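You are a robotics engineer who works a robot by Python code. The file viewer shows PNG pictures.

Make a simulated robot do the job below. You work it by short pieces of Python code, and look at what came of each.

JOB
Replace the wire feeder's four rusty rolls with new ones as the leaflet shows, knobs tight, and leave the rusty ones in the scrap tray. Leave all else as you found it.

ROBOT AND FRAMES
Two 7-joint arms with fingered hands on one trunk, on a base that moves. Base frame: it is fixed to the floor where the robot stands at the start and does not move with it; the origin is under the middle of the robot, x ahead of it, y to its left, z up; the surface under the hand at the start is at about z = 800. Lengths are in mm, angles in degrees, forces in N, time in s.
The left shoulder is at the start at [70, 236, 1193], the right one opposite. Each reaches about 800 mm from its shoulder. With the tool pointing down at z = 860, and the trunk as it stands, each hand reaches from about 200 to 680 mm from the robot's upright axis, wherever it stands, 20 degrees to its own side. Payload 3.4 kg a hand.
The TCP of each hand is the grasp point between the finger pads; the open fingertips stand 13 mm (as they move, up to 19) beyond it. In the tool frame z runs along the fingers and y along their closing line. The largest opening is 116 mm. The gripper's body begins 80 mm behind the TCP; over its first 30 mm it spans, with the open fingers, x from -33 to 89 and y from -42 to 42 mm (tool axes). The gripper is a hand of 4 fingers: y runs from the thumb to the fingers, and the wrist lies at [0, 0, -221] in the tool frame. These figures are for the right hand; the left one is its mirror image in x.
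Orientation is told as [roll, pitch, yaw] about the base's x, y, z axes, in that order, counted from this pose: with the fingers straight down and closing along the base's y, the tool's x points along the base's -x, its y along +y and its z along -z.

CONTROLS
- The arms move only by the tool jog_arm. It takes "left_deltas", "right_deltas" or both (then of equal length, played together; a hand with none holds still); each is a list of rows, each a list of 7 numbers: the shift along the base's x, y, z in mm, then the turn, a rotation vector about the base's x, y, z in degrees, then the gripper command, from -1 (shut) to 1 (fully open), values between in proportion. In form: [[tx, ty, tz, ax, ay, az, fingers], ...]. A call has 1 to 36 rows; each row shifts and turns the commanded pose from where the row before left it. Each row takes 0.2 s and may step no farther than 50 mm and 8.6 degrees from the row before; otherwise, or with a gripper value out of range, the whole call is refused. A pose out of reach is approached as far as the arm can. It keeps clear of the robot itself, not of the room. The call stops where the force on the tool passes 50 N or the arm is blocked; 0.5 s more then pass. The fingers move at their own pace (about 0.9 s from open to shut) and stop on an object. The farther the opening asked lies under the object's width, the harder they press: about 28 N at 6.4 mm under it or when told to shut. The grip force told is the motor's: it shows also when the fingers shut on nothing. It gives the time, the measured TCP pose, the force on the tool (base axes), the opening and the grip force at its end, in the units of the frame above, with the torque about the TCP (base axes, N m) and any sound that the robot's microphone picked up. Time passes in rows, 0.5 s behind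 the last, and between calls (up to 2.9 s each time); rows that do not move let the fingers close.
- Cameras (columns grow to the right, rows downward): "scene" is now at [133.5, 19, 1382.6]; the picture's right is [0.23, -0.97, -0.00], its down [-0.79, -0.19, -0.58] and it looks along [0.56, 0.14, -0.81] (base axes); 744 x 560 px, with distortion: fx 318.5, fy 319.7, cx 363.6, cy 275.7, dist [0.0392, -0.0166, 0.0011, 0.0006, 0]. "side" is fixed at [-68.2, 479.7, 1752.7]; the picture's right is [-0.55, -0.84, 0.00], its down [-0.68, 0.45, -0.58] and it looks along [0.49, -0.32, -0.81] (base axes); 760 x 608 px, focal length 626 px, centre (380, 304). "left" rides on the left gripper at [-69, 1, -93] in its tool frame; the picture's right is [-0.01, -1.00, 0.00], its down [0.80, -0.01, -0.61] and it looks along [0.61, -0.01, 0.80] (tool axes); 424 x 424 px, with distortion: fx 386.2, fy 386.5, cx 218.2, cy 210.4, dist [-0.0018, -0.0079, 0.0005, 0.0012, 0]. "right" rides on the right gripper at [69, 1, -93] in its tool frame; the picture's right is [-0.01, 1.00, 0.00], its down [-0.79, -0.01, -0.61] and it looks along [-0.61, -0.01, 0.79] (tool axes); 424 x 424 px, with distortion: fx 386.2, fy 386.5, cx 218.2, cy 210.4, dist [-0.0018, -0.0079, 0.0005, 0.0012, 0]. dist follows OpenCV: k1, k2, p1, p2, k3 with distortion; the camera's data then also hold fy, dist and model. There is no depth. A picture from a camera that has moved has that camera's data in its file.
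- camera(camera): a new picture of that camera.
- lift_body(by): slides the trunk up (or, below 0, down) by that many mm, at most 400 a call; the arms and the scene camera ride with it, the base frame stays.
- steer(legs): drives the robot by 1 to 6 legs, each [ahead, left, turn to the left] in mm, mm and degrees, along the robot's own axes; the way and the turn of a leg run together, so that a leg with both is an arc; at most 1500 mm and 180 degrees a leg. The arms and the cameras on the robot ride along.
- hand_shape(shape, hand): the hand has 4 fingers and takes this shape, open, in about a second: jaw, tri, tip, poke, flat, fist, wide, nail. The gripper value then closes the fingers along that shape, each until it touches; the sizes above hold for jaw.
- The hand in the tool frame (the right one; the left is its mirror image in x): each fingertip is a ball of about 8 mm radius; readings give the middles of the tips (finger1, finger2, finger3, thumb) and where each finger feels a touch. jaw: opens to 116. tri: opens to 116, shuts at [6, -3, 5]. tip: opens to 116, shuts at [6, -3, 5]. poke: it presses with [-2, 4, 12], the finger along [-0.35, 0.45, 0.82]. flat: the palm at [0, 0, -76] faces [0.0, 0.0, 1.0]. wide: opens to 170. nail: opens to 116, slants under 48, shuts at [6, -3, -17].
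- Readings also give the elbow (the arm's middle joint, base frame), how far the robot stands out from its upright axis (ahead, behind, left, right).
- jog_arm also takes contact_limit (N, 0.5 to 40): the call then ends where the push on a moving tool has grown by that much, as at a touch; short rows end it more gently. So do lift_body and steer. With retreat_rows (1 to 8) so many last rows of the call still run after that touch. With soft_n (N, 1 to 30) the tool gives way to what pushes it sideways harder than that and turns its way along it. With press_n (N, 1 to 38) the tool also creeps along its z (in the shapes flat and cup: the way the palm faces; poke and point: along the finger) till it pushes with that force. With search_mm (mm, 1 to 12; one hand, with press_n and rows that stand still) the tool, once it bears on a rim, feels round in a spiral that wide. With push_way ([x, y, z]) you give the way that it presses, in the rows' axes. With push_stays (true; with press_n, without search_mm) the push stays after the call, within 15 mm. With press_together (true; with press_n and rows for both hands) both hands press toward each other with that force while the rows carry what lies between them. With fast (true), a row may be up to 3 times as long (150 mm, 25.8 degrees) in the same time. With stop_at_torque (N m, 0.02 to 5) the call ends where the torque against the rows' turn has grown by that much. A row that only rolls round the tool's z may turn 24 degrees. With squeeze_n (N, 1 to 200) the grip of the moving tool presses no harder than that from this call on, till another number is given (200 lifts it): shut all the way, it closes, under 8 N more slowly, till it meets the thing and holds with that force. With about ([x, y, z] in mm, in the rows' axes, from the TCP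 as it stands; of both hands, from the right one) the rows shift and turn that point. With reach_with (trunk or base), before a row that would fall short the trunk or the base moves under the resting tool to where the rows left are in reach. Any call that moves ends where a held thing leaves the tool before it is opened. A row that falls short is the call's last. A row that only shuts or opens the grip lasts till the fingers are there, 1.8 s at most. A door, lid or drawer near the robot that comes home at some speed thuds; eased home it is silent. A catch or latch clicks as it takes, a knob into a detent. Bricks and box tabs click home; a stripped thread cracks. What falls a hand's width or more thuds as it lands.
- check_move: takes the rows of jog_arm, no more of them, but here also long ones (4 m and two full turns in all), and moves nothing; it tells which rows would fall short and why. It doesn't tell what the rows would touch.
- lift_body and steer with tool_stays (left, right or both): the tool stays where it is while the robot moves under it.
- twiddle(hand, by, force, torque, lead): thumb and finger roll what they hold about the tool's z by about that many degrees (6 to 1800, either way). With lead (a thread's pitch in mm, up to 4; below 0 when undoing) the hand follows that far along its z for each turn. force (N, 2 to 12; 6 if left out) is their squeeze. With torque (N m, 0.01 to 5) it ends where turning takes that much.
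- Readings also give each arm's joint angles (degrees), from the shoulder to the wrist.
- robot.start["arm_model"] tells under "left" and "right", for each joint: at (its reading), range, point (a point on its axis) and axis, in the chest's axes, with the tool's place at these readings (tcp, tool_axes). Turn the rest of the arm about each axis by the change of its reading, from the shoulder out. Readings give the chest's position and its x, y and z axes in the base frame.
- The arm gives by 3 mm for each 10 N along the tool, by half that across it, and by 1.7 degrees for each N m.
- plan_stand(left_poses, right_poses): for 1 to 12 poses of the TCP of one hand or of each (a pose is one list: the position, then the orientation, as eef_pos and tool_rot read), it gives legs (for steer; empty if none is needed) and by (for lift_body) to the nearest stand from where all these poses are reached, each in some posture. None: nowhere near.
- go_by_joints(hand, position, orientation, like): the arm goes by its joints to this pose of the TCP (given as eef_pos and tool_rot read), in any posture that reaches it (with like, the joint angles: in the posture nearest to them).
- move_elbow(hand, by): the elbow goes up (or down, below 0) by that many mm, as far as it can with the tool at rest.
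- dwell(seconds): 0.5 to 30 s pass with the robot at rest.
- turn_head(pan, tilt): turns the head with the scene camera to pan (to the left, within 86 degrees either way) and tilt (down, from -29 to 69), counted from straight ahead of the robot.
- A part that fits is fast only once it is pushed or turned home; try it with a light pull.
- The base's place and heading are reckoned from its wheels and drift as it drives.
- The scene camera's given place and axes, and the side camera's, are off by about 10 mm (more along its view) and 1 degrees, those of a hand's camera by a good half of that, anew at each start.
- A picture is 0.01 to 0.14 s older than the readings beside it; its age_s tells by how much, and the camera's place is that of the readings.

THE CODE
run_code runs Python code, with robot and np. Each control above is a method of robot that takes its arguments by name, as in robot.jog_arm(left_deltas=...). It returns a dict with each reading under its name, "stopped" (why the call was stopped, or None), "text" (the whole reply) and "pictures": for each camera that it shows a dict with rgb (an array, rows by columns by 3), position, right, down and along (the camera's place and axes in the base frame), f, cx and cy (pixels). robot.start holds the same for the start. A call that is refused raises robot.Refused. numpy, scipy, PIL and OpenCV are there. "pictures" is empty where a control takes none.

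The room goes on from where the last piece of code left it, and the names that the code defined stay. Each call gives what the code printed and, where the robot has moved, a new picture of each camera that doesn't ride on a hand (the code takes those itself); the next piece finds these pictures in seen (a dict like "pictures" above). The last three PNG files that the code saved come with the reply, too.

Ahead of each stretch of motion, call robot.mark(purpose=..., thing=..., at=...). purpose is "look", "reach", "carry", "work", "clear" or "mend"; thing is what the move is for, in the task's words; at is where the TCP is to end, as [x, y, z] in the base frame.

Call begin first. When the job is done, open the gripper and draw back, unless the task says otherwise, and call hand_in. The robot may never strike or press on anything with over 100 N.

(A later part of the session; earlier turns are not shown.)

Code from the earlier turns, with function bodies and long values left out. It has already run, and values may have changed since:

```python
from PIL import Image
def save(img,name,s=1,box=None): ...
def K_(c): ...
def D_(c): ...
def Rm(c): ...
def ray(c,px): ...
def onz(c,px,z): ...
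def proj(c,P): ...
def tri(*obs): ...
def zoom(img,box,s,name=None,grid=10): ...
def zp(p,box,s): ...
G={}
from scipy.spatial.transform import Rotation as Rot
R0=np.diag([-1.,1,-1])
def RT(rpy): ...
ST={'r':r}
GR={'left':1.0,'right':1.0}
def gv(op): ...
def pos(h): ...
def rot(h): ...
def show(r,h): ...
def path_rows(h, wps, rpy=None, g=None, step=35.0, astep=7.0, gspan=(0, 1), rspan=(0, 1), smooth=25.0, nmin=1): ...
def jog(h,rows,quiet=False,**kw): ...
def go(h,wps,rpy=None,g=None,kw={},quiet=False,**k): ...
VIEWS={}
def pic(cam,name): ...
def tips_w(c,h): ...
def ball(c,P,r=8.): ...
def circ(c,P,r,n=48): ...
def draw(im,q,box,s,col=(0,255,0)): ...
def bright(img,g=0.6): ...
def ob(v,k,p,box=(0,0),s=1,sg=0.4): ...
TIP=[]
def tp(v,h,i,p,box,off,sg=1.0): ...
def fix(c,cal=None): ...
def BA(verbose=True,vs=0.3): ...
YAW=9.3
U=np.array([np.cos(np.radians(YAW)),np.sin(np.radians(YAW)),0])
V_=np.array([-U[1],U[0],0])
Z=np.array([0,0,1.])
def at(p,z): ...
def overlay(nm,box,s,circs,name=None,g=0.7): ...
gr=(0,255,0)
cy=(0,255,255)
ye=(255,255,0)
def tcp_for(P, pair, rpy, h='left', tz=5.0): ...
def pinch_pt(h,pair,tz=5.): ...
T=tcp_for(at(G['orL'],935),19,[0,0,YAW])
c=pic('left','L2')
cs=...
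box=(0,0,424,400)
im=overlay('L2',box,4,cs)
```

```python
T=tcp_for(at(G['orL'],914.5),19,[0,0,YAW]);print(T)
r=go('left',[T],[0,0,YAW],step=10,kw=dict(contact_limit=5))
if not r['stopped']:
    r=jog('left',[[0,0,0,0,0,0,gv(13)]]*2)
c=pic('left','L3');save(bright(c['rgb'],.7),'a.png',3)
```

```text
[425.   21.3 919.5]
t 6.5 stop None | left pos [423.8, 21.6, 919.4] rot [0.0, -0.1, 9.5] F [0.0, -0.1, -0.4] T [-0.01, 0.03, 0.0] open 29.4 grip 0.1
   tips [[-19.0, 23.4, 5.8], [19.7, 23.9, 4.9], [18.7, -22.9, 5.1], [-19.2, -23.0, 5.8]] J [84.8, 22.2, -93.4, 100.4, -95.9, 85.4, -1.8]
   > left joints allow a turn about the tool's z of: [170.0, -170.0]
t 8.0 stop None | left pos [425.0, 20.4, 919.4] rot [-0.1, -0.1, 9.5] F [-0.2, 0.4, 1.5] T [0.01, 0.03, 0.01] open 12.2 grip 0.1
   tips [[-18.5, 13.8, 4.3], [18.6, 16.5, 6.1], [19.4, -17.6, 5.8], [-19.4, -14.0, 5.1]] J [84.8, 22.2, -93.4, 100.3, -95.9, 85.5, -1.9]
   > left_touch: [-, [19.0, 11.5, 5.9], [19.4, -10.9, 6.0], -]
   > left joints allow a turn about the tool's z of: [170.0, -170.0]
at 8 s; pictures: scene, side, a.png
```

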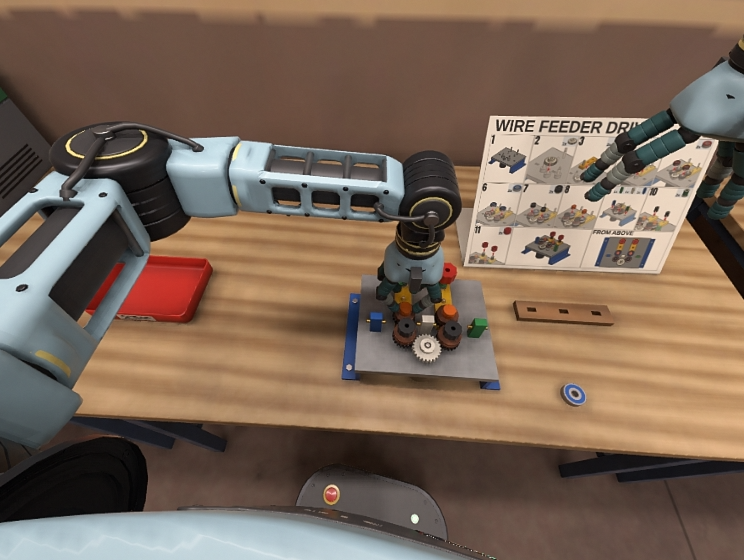

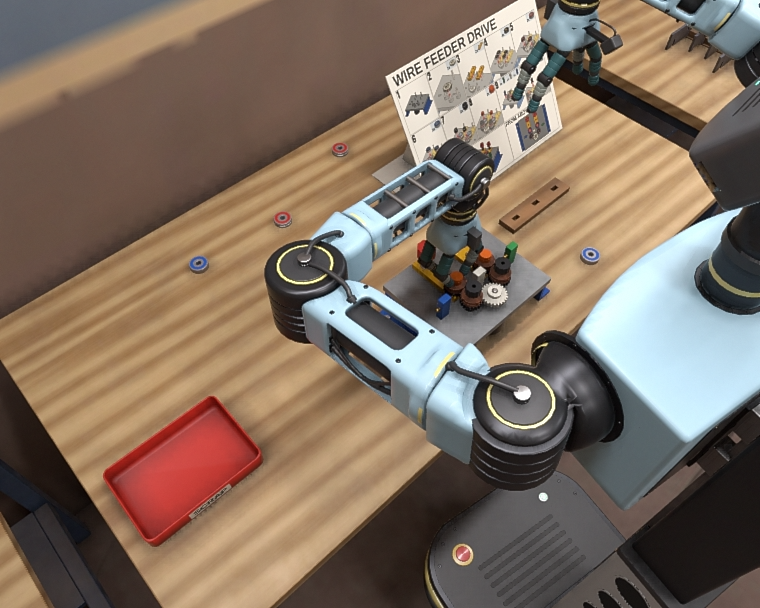

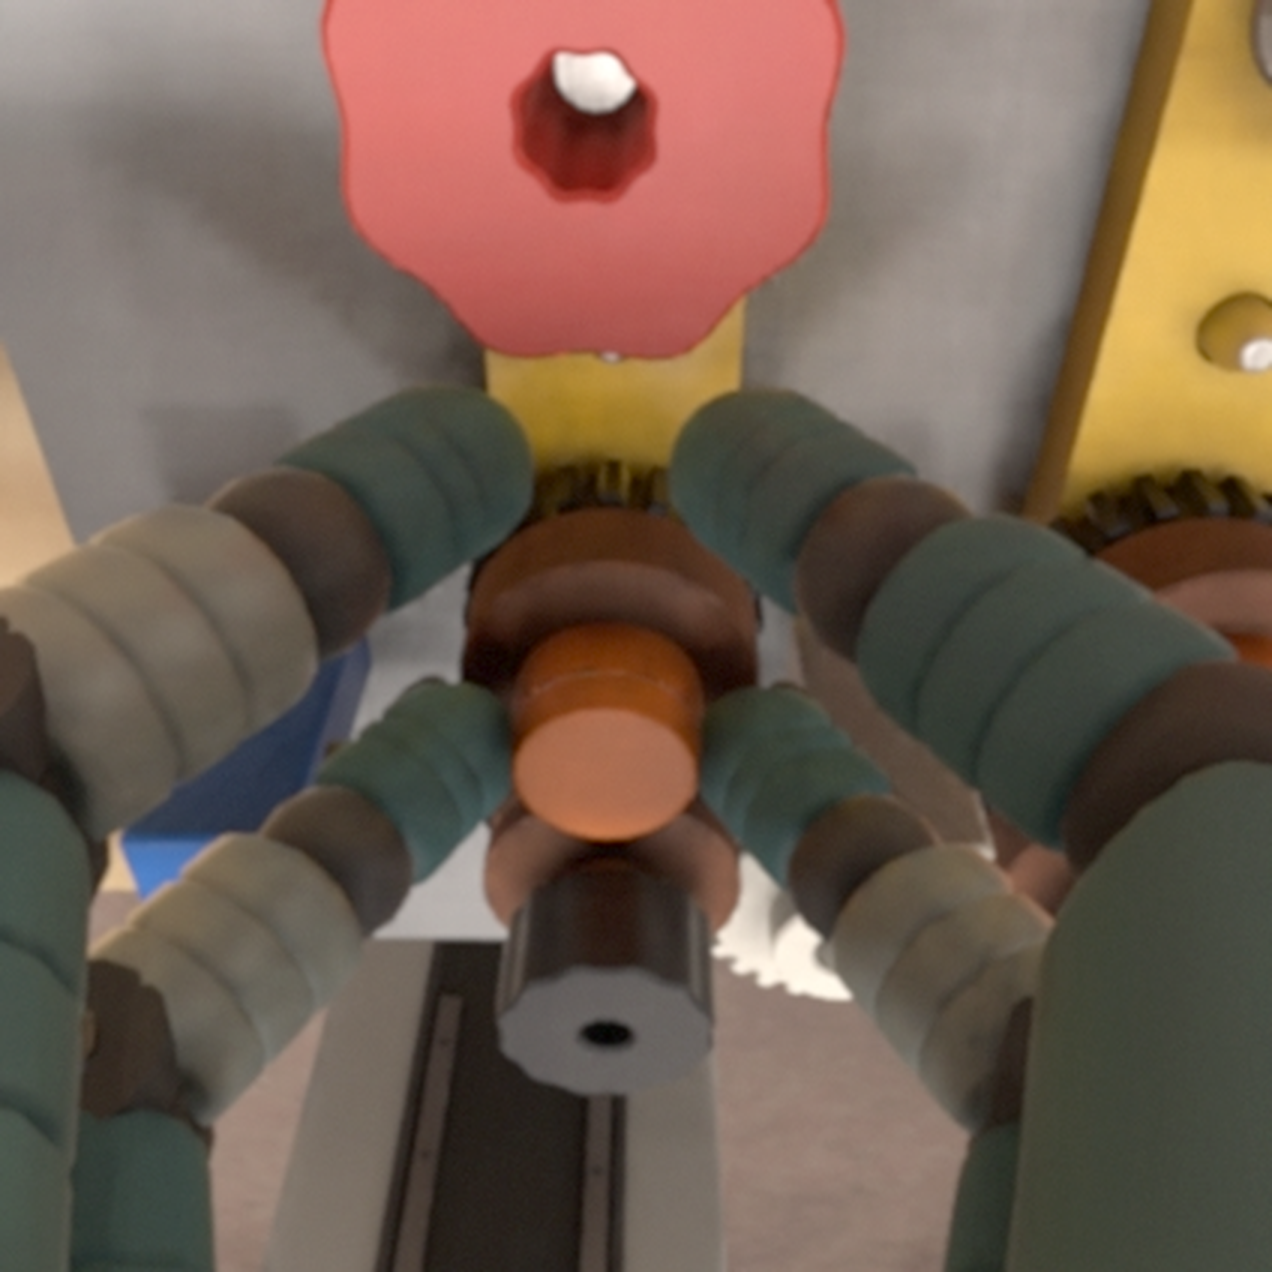

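```python
EST={'left':[np.array([424.6,21.1,919.4]),RT([0,-0.1,9.45])],'right':[np.array([515.8,-242,1120.2]),RT([0.1,0.1,0])]}
def pos(h): return EST[h][0].copy()
def rot(h): return Rot.from_matrix(EST[h][1]@R0.T).as_euler('xyz',degrees=True)
def mpos(h,r=None): return np.array((r or ST['r'])[h+'_eef_pos'],float)
def mrot(h,r=None): return np.array((r or ST['r'])[h+'_tool_rot'],float)
def resync(r,hands=('left','right')):
    ST['r']=r
    for h in hands: EST[h]=[mpos(h,r),RT(mrot(h,r))]
def track(h,rows,r,kw):
    p,R_=EST[h]; ab=R_.T@np.array(kw.get('about',[0,0,0]),float)
    for w in rows:
        q=p+R_@ab+np.array(w[:3]); R_=Rot.from_rotvec(w[3:6],degrees=True).as_matrix()@R_; p=q-R_@ab
    e=mpos(h,r)-p; er=Rot.from_matrix(RT(mrot(h,r))@R_.T).as_rotvec(degrees=True)
    if r['stopped'] or np.linalg.norm(e)>2.5 or np.linalg.norm(er)>1.5 or 'press_n' in kw or 'soft_n' in kw: k=1
    else: k=0.35 if np.linalg.norm(r[h+'_force'])<5 else 0.
    EST[h]=[p+k*e,Rot.from_rotvec(k*er,degrees=True).as_matrix()@R_]
    return e
def jog(h,rows,quiet=False,**kw):
    r=robot.jog_arm(**{h+'_deltas':rows},**kw); ST['r']=r; GR[h]=rows[-1][6]
    e=track(h,rows,r,kw)
    if not quiet: show(r,h); print('   err',e,'est',pos(h))
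    return r
def show(r,h):
    print('t',r['clock'],'stop',r['stopped'],'|',h,'pos',r[h+'_eef_pos'],'rot',r[h+'_tool_rot'],'F',r[h+'_force'],'T',r[h+'_torque'],'open',r[h+'_opening'],'grip',r[h+'_gripper_force'])
    print('   tips',r[h+'_fingertips'],'J',r[h+'_joint angles'])
    known=('clock','left_','right_','trunk travel','robot x','stands out','chest ','head pan','left joints allow','right joints allow')
    for l in r['text'].split('\n'):
        if not l.startswith(known) or 'touch' in l or 'mean' in l: print('   >',l)
robot.mark(purpose='work',thing='left orange cap',at=(pos('left')+[0,0,20]).tolist())
g=GR['left']
r=jog('left',[[0,0,2,0,0,0,g]]*4,contact_limit=20)
c=pic('left','L4');save(bright(c['rgb'],.7),'a.png',3)
```

```text
t 9.4 stop None | left pos [423.6, 21.4, 929.6] rot [0.0, 0.1, 9.1] F [0.6, -1.1, 2.3] T [-0.01, 0.02, 0.03] open 12.8 grip 0.1
   tips [[-18.5, 13.8, 4.3], [18.9, 9.5, 2.8], [19.3, -11.3, 2.7], [-19.4, -14.0, 5.1]] J [87.9, 22.3, -94.3, 100.9, -92.9, 85.2, -2.1]
   > left_touch: [-, [18.0, 9.6, 11.8], [17.5, -11.1, 10.9], -]
   err [-1.   0.3  2.2] est [424.2  21.2 928.2]
at 9 s; pictures: scene, side, a.png
```

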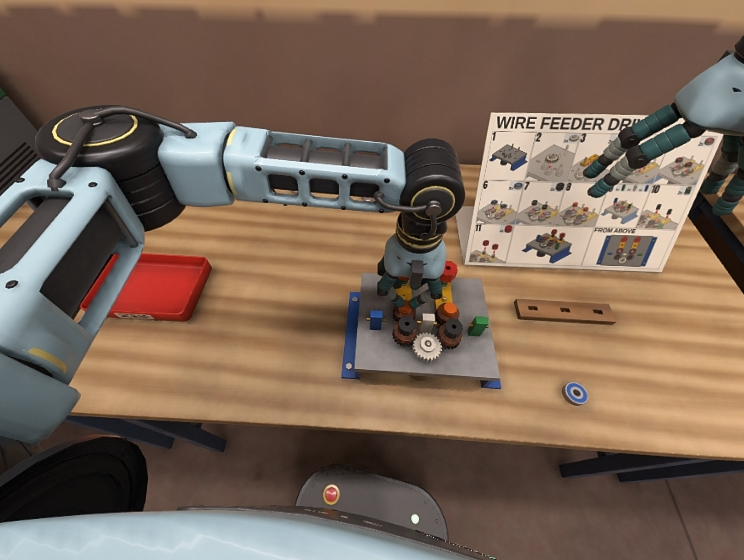

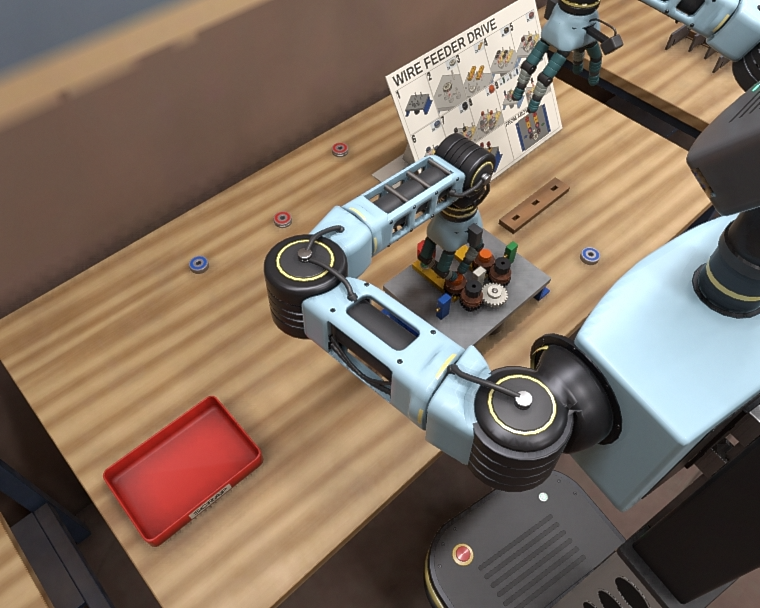

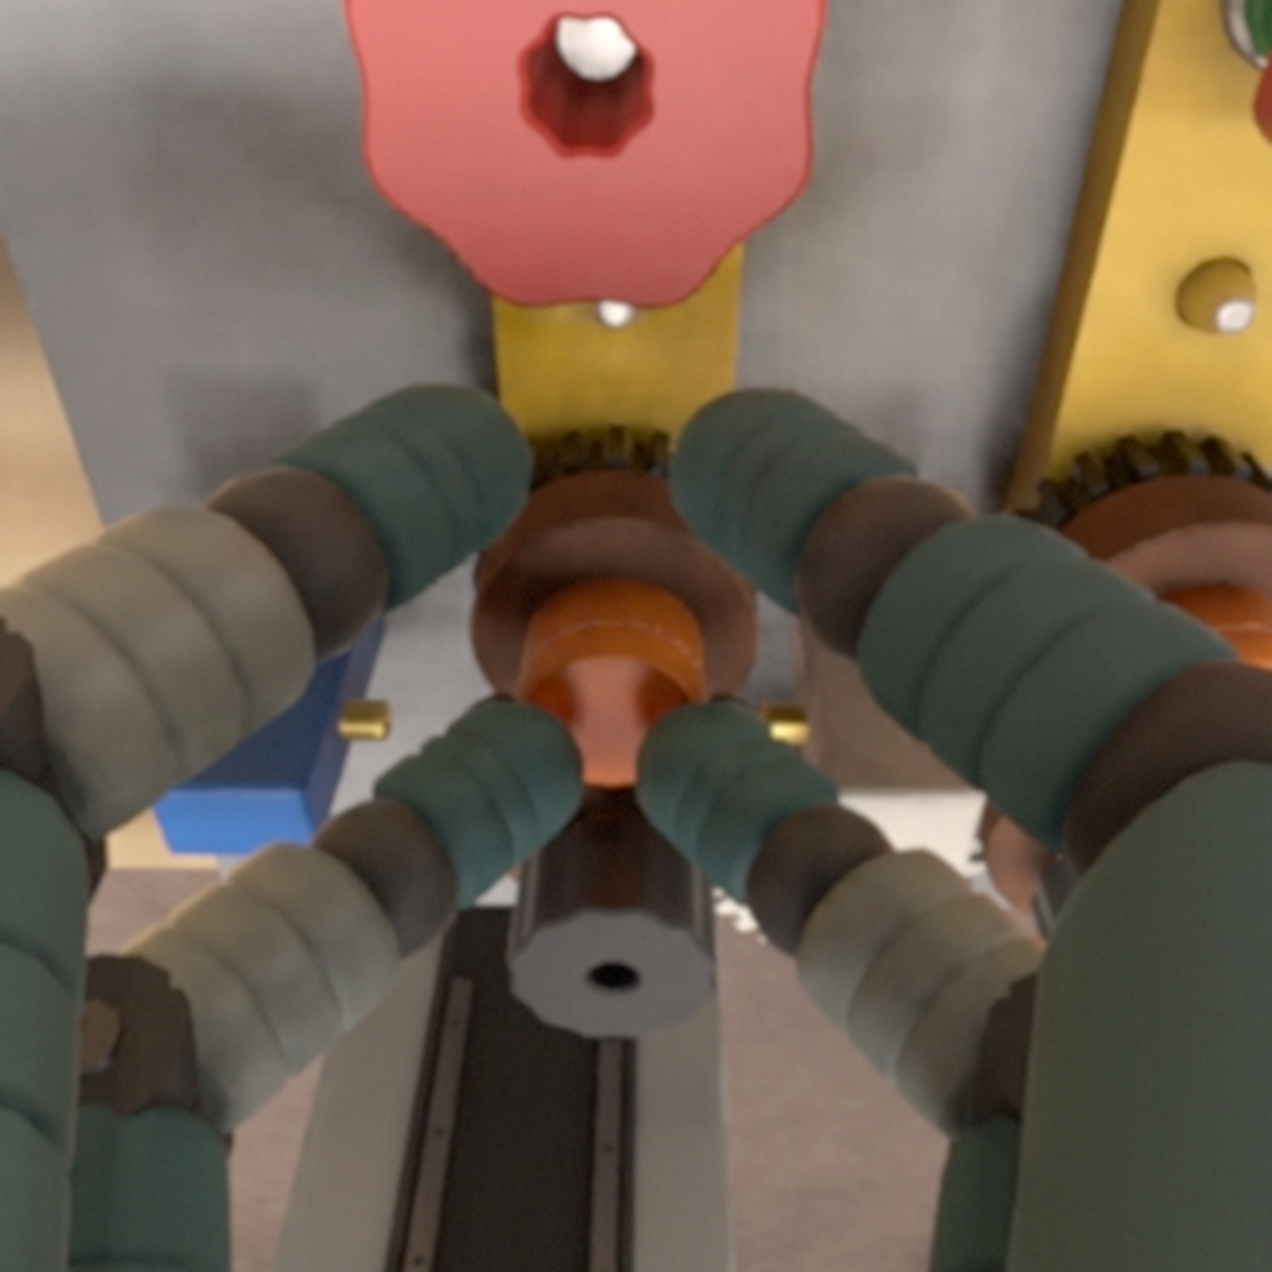

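```python
T=tcp_for(at(G['orL'],912.8),19,[0,0,YAW]);print(T)
robot.mark(purpose='mend',thing='left orange cap',at=T.tolist())
GR['left']=gv(30)
rows=[[0,0,0,0,0,0,gv(30)]]+path_rows('left',[T],[0,0,YAW],step=5)
r=jog('left',rows,contact_limit=6)
r=jog('left',[[0,0,0,0,0,0,-1]]*2)
robot.mark(purpose='work',thing='left orange cap',at=(pos('left')+[0,0,20]).tolist())
r=jog('left',[[0,0,1,0,0,0,-1]]*2,contact_limit=20)
c=pic('left','L5');save(bright(c['rgb'],.7),'a.png',3)
```

```text
[425.   21.3 917.8]
t 11.1 stop None | left pos [424.4, 22.9, 917.9] rot [0.0, 0.2, 9.1] F [0.2, -0.7, -0.3] T [-0.02, 0.03, -0.01] open 30.4 grip 0.1
   tips [[-19.4, 22.6, 6.0], [19.1, 23.1, 4.6], [18.8, -23.3, 4.6], [-18.1, -23.2, 5.3]] J [87.0, 22.1, -95.2, 100.3, -94.0, 84.2, -2.3]
   err [-0.6  1.6  0.1] est [424.8  21.9 917.8]
t 13.3 stop None | left pos [425.7, 23.0, 917.2] rot [0.1, 0.1, 9.2] F [1.9, 0.8, -0.7] T [0.05, -0.02, 0.02] open 3.3 grip 28.5
   tips [[-18.8, 6.5, 4.4], [19.1, 13.6, 3.7], [19.1, -15.6, 3.9], [-19.6, -2.7, 2.9]] J [87.0, 22.1, -95.2, 100.4, -94.2, 84.2, -2.2]
   > left_mean force: [0.52, 0.39, -0.17]
   > left_touch: [-, [18.4, 9.1, 3.6], [19.2, -12.3, 4.8], -]
   > right_mean force: [0.05, 0.08, -0.21]
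   err [ 0.9  1.1 -0.6] est [425.1  22.3 917.6]
t 14.0 stop None | left pos [425.2, 21.2, 917.2] rot [0.1, 0.1, 9.1] F [0.7, -0.8, -5.5] T [0.03, -0.08, 0.01] open 3.2 grip 27.6
   tips [[-18.8, 6.5, 4.4], [19.1, 13.6, 3.7], [19.1, -15.6, 3.9], [-19.6, -2.7, 2.9]] J [87.0, 22.2, -95.2, 100.4, -94.1, 84.3, -2.3]
   > left_touch: [-, [19.0, 10.0, 4.3], [18.2, -12.1, 3.8], -]
   err [ 0.1 -1.1 -2.4] est [425.2  21.2 917.2]
at 14 s; pictures: scene, side, a.png
```

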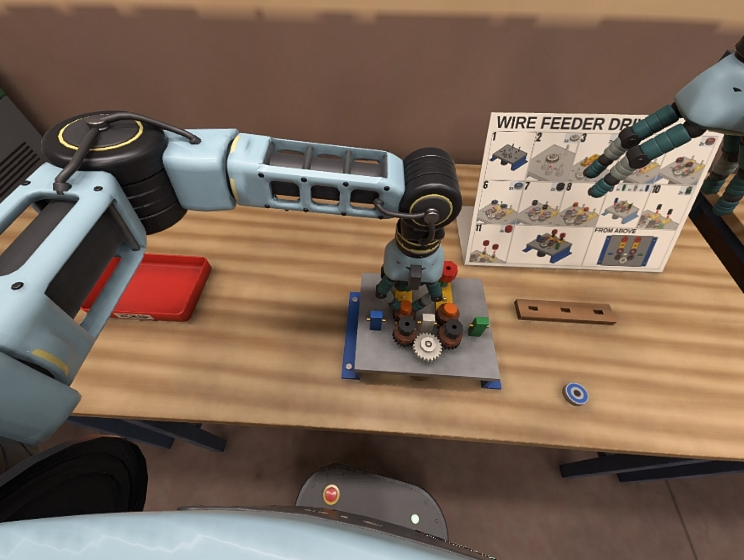

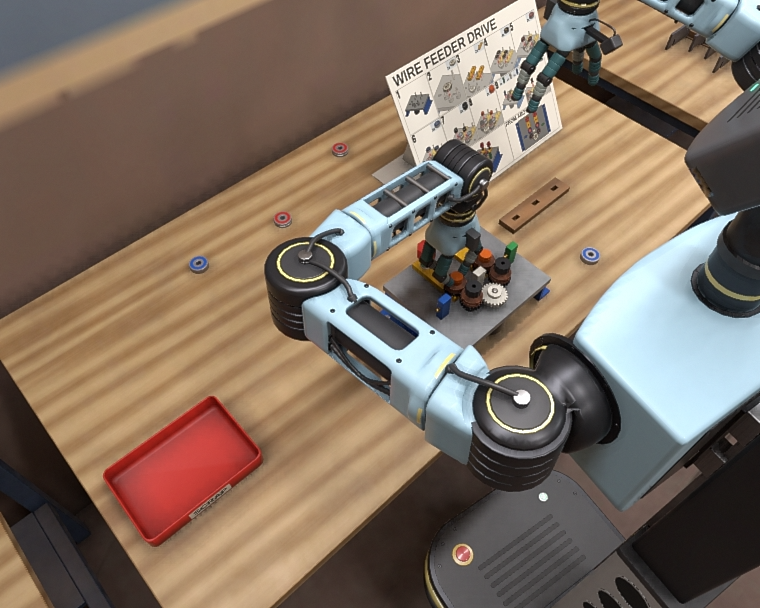

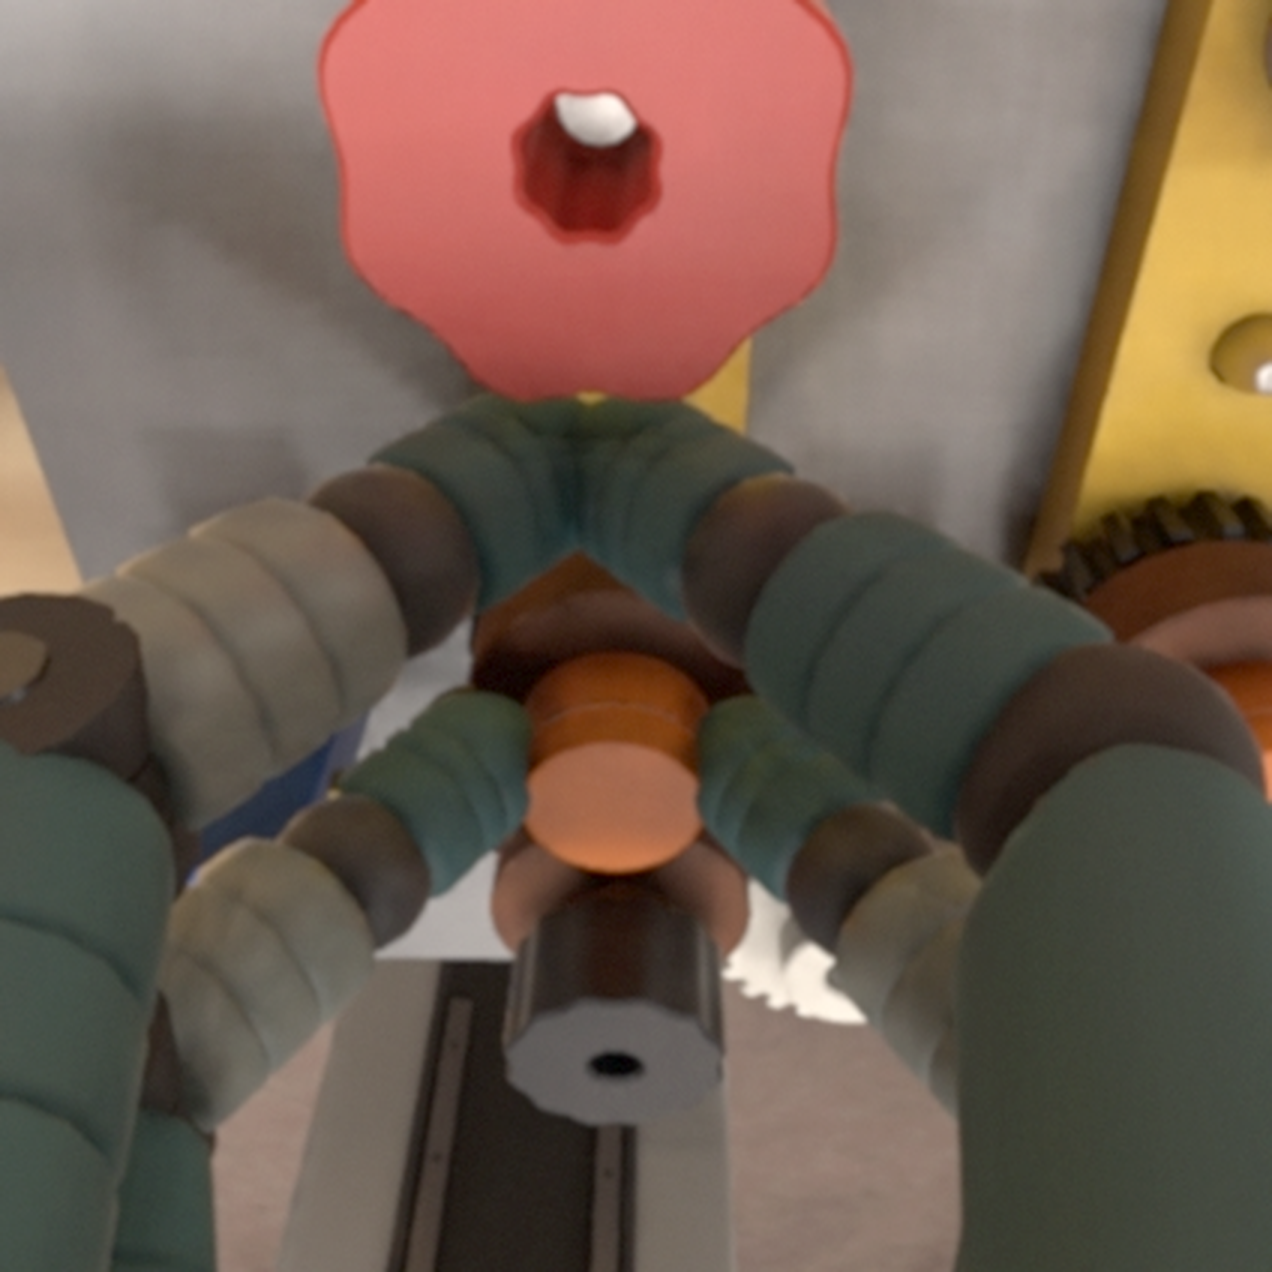

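```python
r=jog('left',[[0,0,1.5,0,0,0,-1]]*3,contact_limit=20)
c=pic('left','L6');save(bright(c['rgb'],.7),'a.png',2)
```

```text
t 14.9 stop None | left pos [425.2, 24.2, 923.5] rot [0.1, 0.1, 9.1] F [0.8, -0.1, 0.5] T [0.02, 0.0, -0.01] open 3.2 grip 27.4
   tips [[-18.8, 6.5, 4.4], [19.1, 13.6, 3.7], [19.1, -15.6, 3.9], [-19.6, -2.7, 2.9]] J [87.5, 22.2, -94.7, 100.5, -93.5, 84.9, -2.3]
   > left_touch: [-, [20.3, 9.9, 2.9], [20.1, -11.9, 3.6], -]
   > heard: pop
   err [0.  3.  1.8] est [425.2  24.2 923.5]
at 15 s; pictures: scene, side, a.png
```

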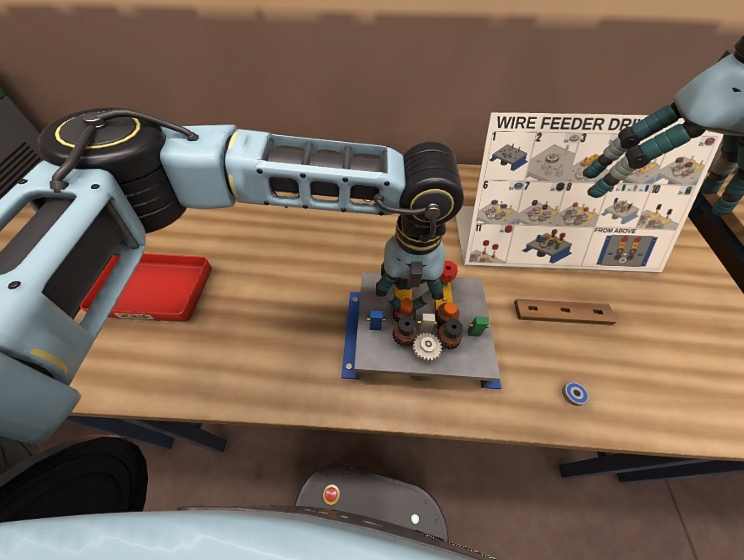

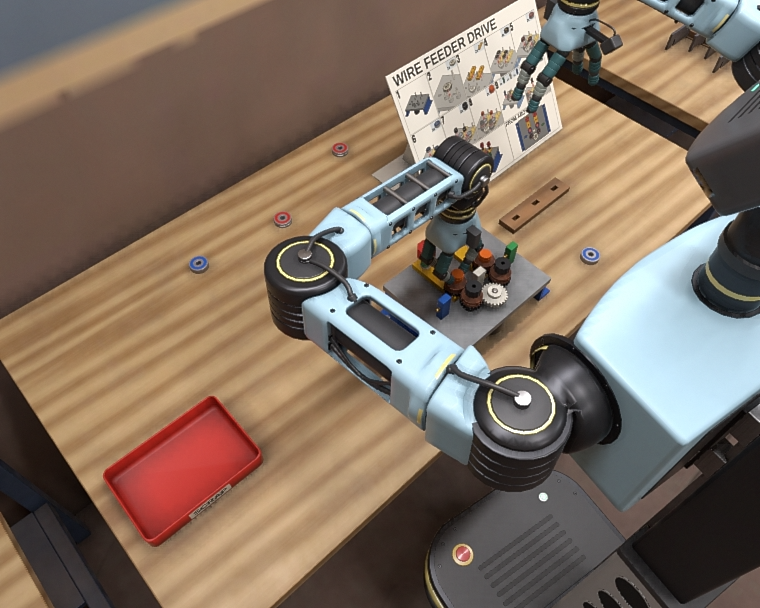

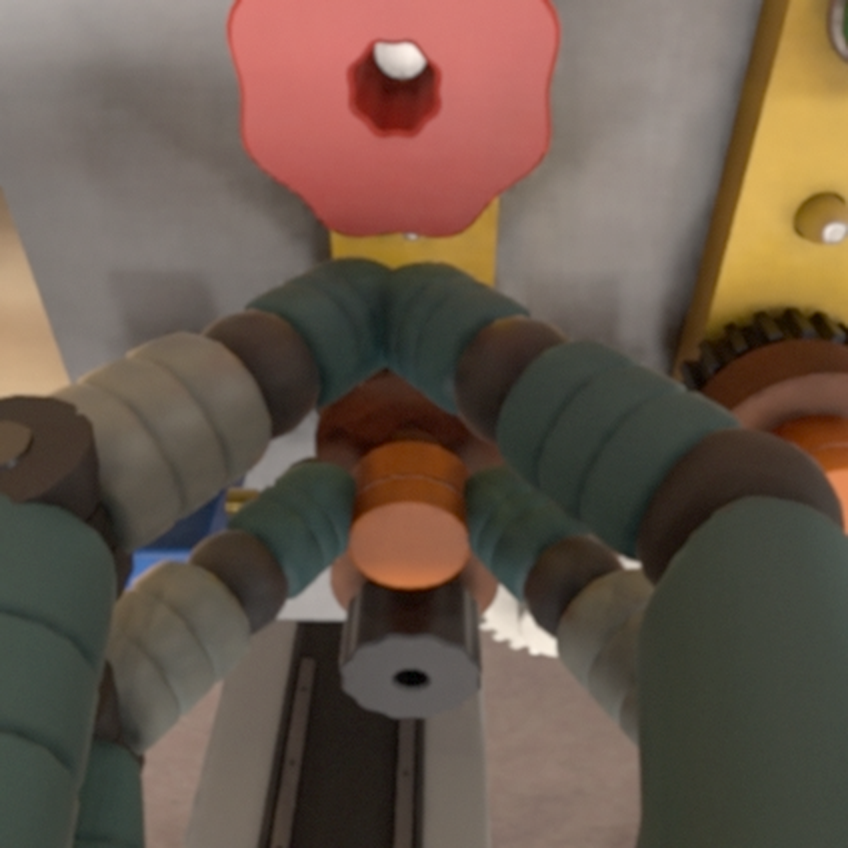

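```python
def track(h,rows,r,kw):
    p,R_=EST[h]; ab=R_.T@np.array(kw.get('about',[0,0,0]),float)
    for w in rows:
        q=p+R_@ab+np.array(w[:3]); R_=Rot.from_rotvec(w[3:6],degrees=True).as_matrix()@R_; p=q-R_@ab
    e=mpos(h,r)-p; er=Rot.from_matrix(RT(mrot(h,r))@R_.T).as_rotvec(degrees=True)
    F=np.linalg.norm(r[h+'_force'])
    if r['stopped'] or 'press_n' in kw or 'soft_n' in kw:
        # keep the sideways estimate where the rows only went up or down
        side=np.abs(np.array(rows)[:,:2]).sum()<3 and 'search_mm' not in kw and 'soft_n' not in kw and np.linalg.norm(e[:2])<3
        k=np.array([.25,.25,1]) if side else np.ones(3); kr=1 if np.linalg.norm(er)>0.8 else .25
    elif F>4: k=0.;kr=0.
    elif np.linalg.norm(e)>4 or np.linalg.norm(er)>1.5: k=1;kr=1
    else: k=.25;kr=.25
    EST[h]=[p+k*e,Rot.from_rotvec(kr*er,degrees=True).as_matrix()@R_]
    return e
EST['left'][0]=np.array([425.1,22.5,924.0])
C=at(G['white'],0)
def F_(u,v,z): return C+u*U+v*V_+z*Z
LOG={'capL_grip':np.array([425.2,22.3,917.4])}
PARK={'capL':F_(50,290,0),'capR':F_(50,215,0),'knobL':F_(-35,290,0),'knobR':F_(-35,215,0)}
T=tcp_for(at(PARK['capL'],819),19,[0,0,YAW]);print(T)
robot.mark(purpose='carry',thing='left orange cap',at=(T-[0,0,9]).tolist())
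p=pos('left')
r=go('left',[at(p,975),at(T,950),T],step=30,smooth=35)
r=jog('left',[[0,0,-1.5,0,0,0,-1]]*10,contact_limit=3)
c=pic('left','L7');save(bright(c['rgb'],.7),'a.png',2)
```

```text
[415.2 276.8 824. ]
t 19.3 stop None | left pos [416.0, 275.6, 825.3] rot [0.0, 0.1, 9.1] F [-0.2, 0.4, -0.2] T [-0.01, 0.01, -0.03] open 3.2 grip 27.9
   tips [[-18.8, 6.5, 4.4], [18.7, 12.7, 4.3], [19.1, -15.6, 3.9], [-19.6, -2.7, 2.9]] J [76.8, 65.2, -100.5, 111.4, -104.0, 71.3, -31.8]
   > left_touch: [-, [20.5, 9.7, 2.2], [19.4, -12.4, 3.1], -]
   err [ 0.8 -1.2  1.3] est [415.4 276.5 824.3]
t 21.7 stop stopped in row 10 (left hand): the force on the tool changed by as much as was asked; the commanded pose now lies on the row's line, as far along as the tool got | left pos [414.7, 275.7, 814.3] rot [0.0, 0.2, 9.1] F [0.7, 0.8, 0.1] T [0.0, -0.02, 0.0] open 3.2 grip 28.1
   tips [[-18.8, 6.5, 4.4], [18.7, 12.7, 4.3], [19.1, -15.6, 3.9], [-19.6, -2.7, 2.9]] J [75.5, 64.6, -100.9, 110.4, -105.0, 69.9, -31.8]
   > left_touch: [-, [20.1, 9.1, 3.6], [20.4, -12.7, 3.0], -]
   > stopped in row 10 (left hand): the force on the tool changed by as much as was asked; the commanded pose now lies on the row's line, as far along as the tool got
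   err [-0.7 -0.8  5. ] est [415.2 276.3 814.3]
at 22 s; pictures: scene, side, a.png
```

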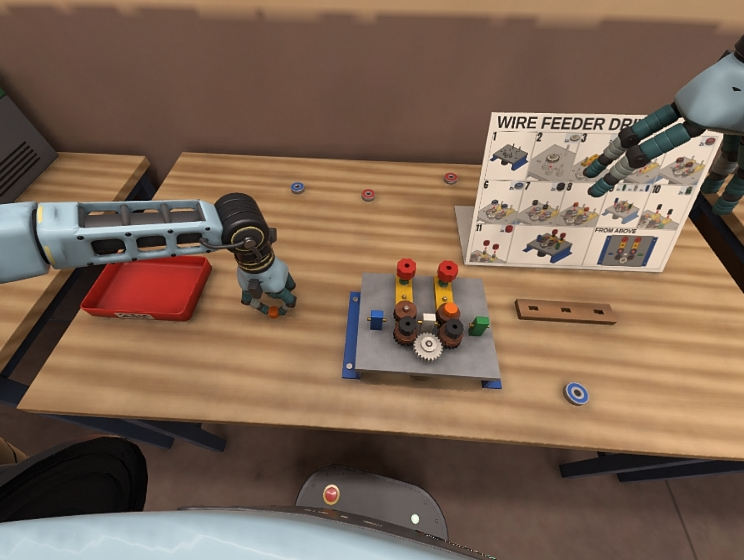

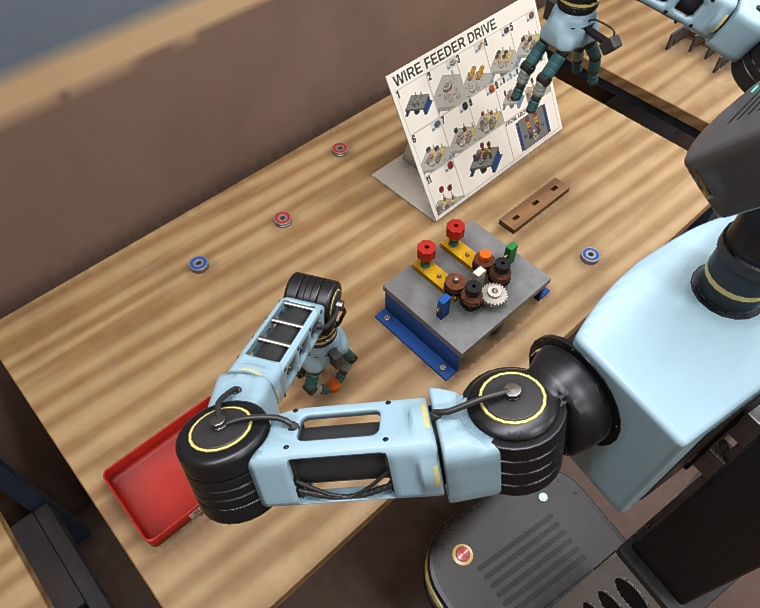

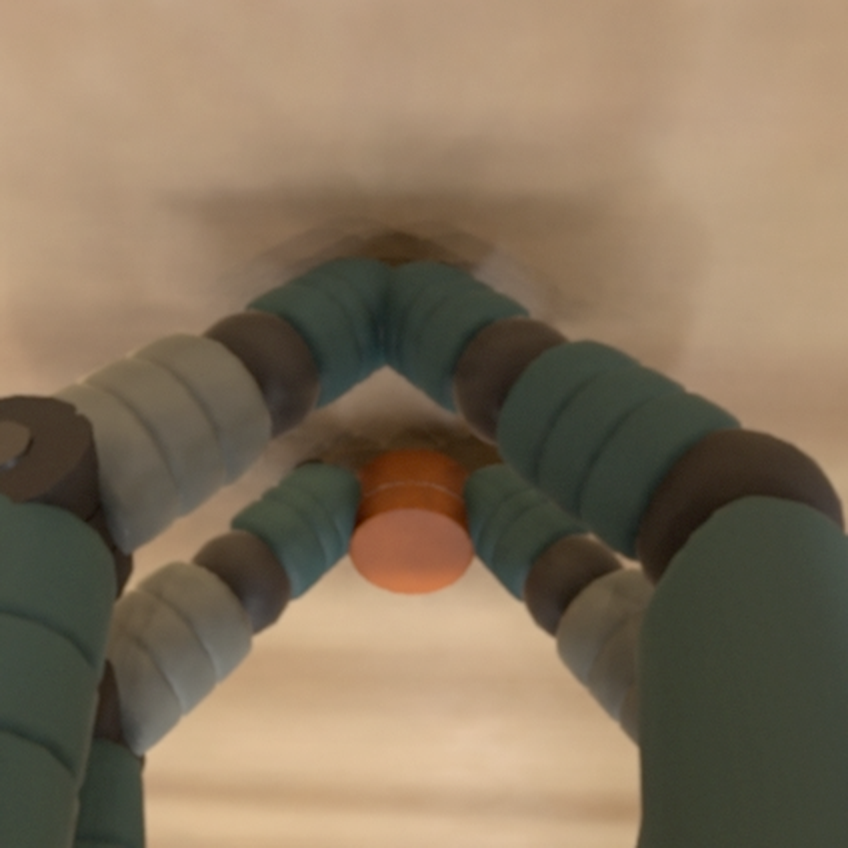

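```python
LOG['capL_park']=pos('left')
robot.mark(purpose='clear',thing='left orange cap',at=(pos('left')+[0,0,25]).tolist())
r=jog('left',[[0,0,0,0,0,0,gv(31)]],quiet=True)
r=jog('left',[[0,0,10,0,0,0,gv(31)],[0,0,18,0,0,0,gv(31)]],quiet=True)
pic('left','L8')
T=tcp_for(at(G['orR'],933),19,[0,0,YAW])
robot.mark(purpose='reach',thing='right orange cap',at=(T-[0,0,20]).tolist())
p=pos('left')
r=go('left',[at(p-40*V_,955),at(T+20*V_,975),T],[0,0,YAW],step=35,smooth=40)
c=pic('left','L9')
cs=[]
for k in ('orL','orR'): cs+=[(G[k],10,gr),(at(G[k],904.5),17.5,cy)]
for k in ('bkL','bkR'): cs+=[(G[k],13,gr),(G[k],3,gr)]
overlay('L9',(0,0,424,400),3,cs,'a.png');save(VIEWS['L8']['rgb'],'b.png',2)
```

```text
t 27.9 stop None | left pos [438.0, -50.3, 937.5] rot [0.1, -0.3, 9.6] F [0.1, 0.1, 0.1] T [0.01, -0.01, 0.01] open 30.9 grip 0.1
   tips [[-18.5, 23.7, 5.4], [18.3, 24.0, 4.4], [19.5, -22.8, 5.1], [-19.2, -23.5, 5.2]] J [87.6, 7.3, -91.7, 85.7, -92.6, 87.8, -1.9]
   err [ 1.2 -0.4 -0.5] est [437.1 -50.  937.9]
at 28 s; pictures: scene, side, a.png, b.png
```

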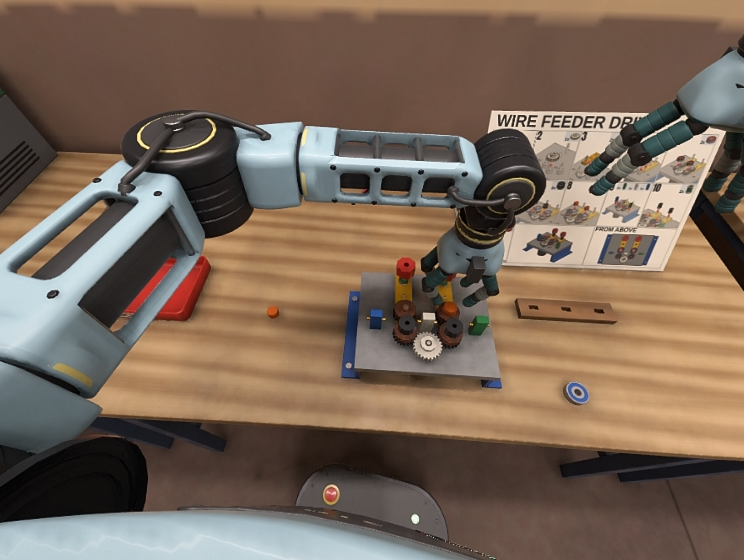

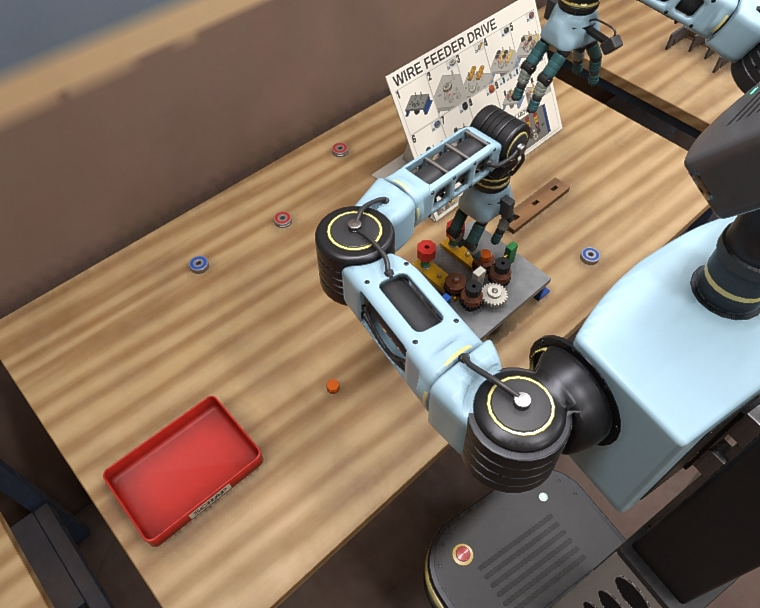

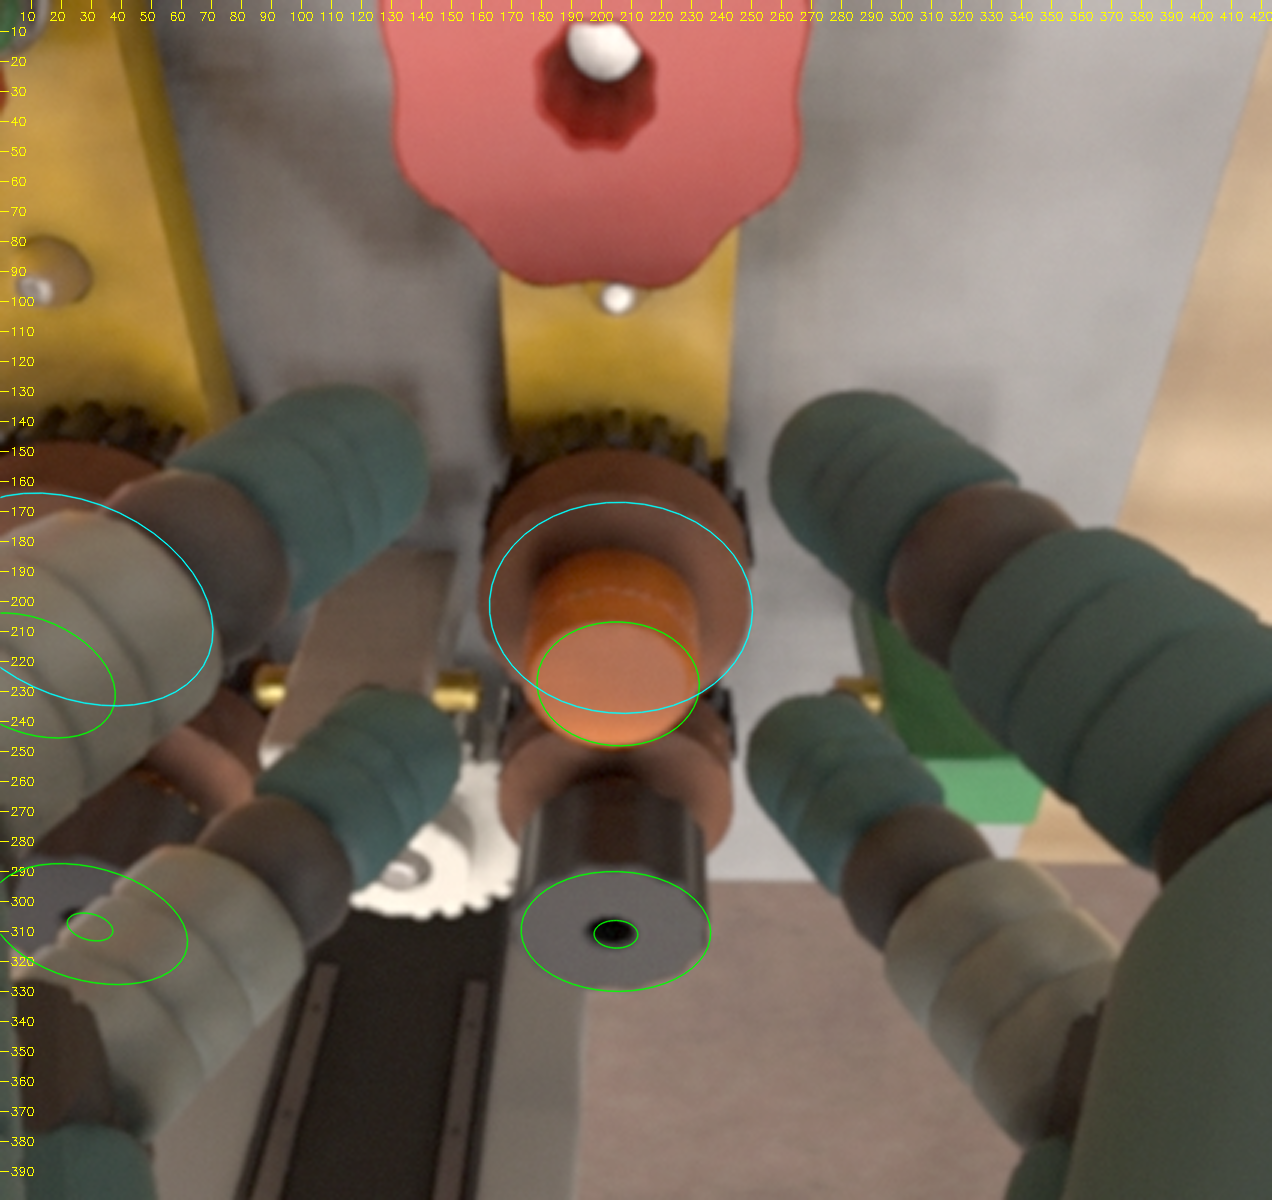

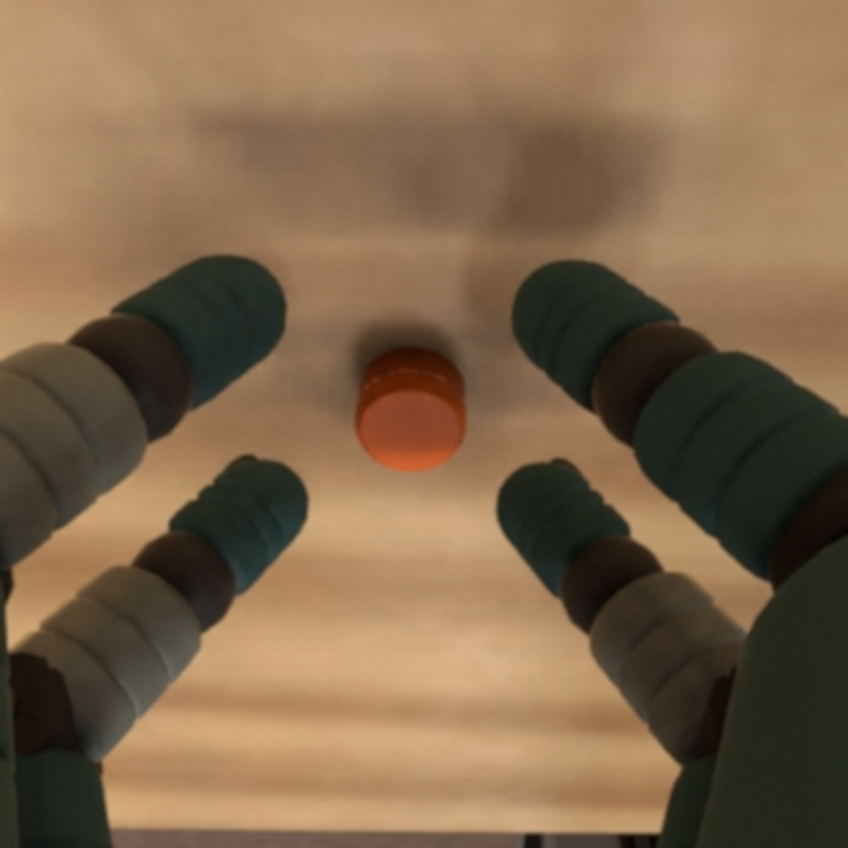

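```python
c0=VIEWS['L0'];CT={}
for h,c0 in (('left',VIEWS['L0']),('right',VIEWS['R0'])):
    Rt=RT(c0[h+'_rot']);CT[h]=(Rt.T@(c0['position']-c0[h+'_pos']),Rm(c0)@Rt)
    print(CT[h][0],np.round(CT[h][1],3).tolist())
def pic(cam,name):
    r=robot.camera(camera=cam); c=dict(r['pictures'][cam])
    for h in ('left','right'):
        c[h+'_pos']=pos(h); c[h+'_rot']=rot(h); c[h+'_tips']=np.array(ST['r'][h+'_fingertips'])
    if cam in CT:
        p,R_=EST[cam]; c['raw_position']=c['position']
        c['position']=p+R_@CT[cam][0]; c['right'],c['down'],c['along']=CT[cam][1]@R_.T
    c['cam']=cam; VIEWS[name]=c; return c
T=tcp_for(at(G['orR'],912.8),19,[0,0,YAW])
r=go('left',[T],[0,0,YAW],step=10,kw=dict(contact_limit=6))
if not r['stopped']:
    r=jog('left',[[0,0,0,0,0,0,-1]])
    LOG['capR_grip']=pos('left');pic('left','L10')
    robot.mark(purpose='work',thing='right orange cap',at=(pos('left')+[0,0,9]).tolist())
    r=jog('left',[[0,0,1.5,0,0,0,-1]]*6,contact_limit=25)
c=pic('left','L11');save(bright(np.hstack([VIEWS['L10']['rgb'],c['rgb']]),.7),'a.png',2)
```

```text
[-69.4   2.1 -93.4] [[-0.009, -1.0, -0.001], [0.795, -0.006, -0.606], [0.606, -0.007, 0.795]]
[ 70.3   0.9 -94.3] [[-0.01, 1.0, 0.002], [-0.795, -0.006, -0.606], [-0.606, -0.008, 0.795]]
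t 29.2 stop None | left pos [438.2, -50.7, 916.9] rot [0.1, -0.2, 9.6] F [0.3, -0.2, 0.5] T [-0.03, 0.0, 0.0] open 30.9 grip 0.1
   tips [[-18.5, 23.7, 5.4], [18.3, 24.0, 4.4], [19.5, -22.8, 5.1], [-19.2, -23.5, 5.2]] J [85.8, 7.1, -93.3, 85.2, -94.2, 85.9, -2.0]
   err [ 1.4 -0.8 -0.9] est [437.1 -50.1 917.6]
t 31.1 stop None | left pos [438.6, -50.7, 916.7] rot [-0.2, -0.3, 9.6] F [1.5, -0.6, -1.9] T [-0.19, -0.03, 0.01] open 5.2 grip 28.2
   tips [[-18.5, 4.8, 3.8], [19.7, 15.4, 4.5], [20.1, -15.6, 5.0], [-18.7, -3.9, 2.9]] J [85.7, 7.3, -93.2, 85.5, -94.3, 85.6, -2.0]
   > left_mean force: [0.23, 0.06, -0.26]
   > left_touch: [-, [19.5, 10.9, 4.9], [20.0, -16.0, 10.9], -]
   > right_mean force: [-0.02, 0.08, -0.09]
   err [ 1.5 -0.6 -0.9] est [437.5 -50.2 917.4]
t 32.9 stop None | left pos [437.8, -48.5, 927.5] rot [0.1, -0.3, 9.6] F [-0.2, -0.3, -0.8] T [-0.02, -0.01, -0.02] open 5.1 grip 27.5
   tips [[-18.5, 4.8, 3.8], [19.7, 15.4, 4.5], [18.9, -14.5, 3.6], [-18.7, -3.9, 2.9]] J [86.6, 7.2, -92.6, 85.5, -93.5, 86.7, -1.8]
   > left_touch: [-, [19.5, 10.2, 2.7], [20.9, -10.9, 4.0], -]
   > heard: pop
   err [0.3 1.7 1.1] est [437.6 -49.8 926.6]
at 33 s; pictures: scene, side, a.png
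```

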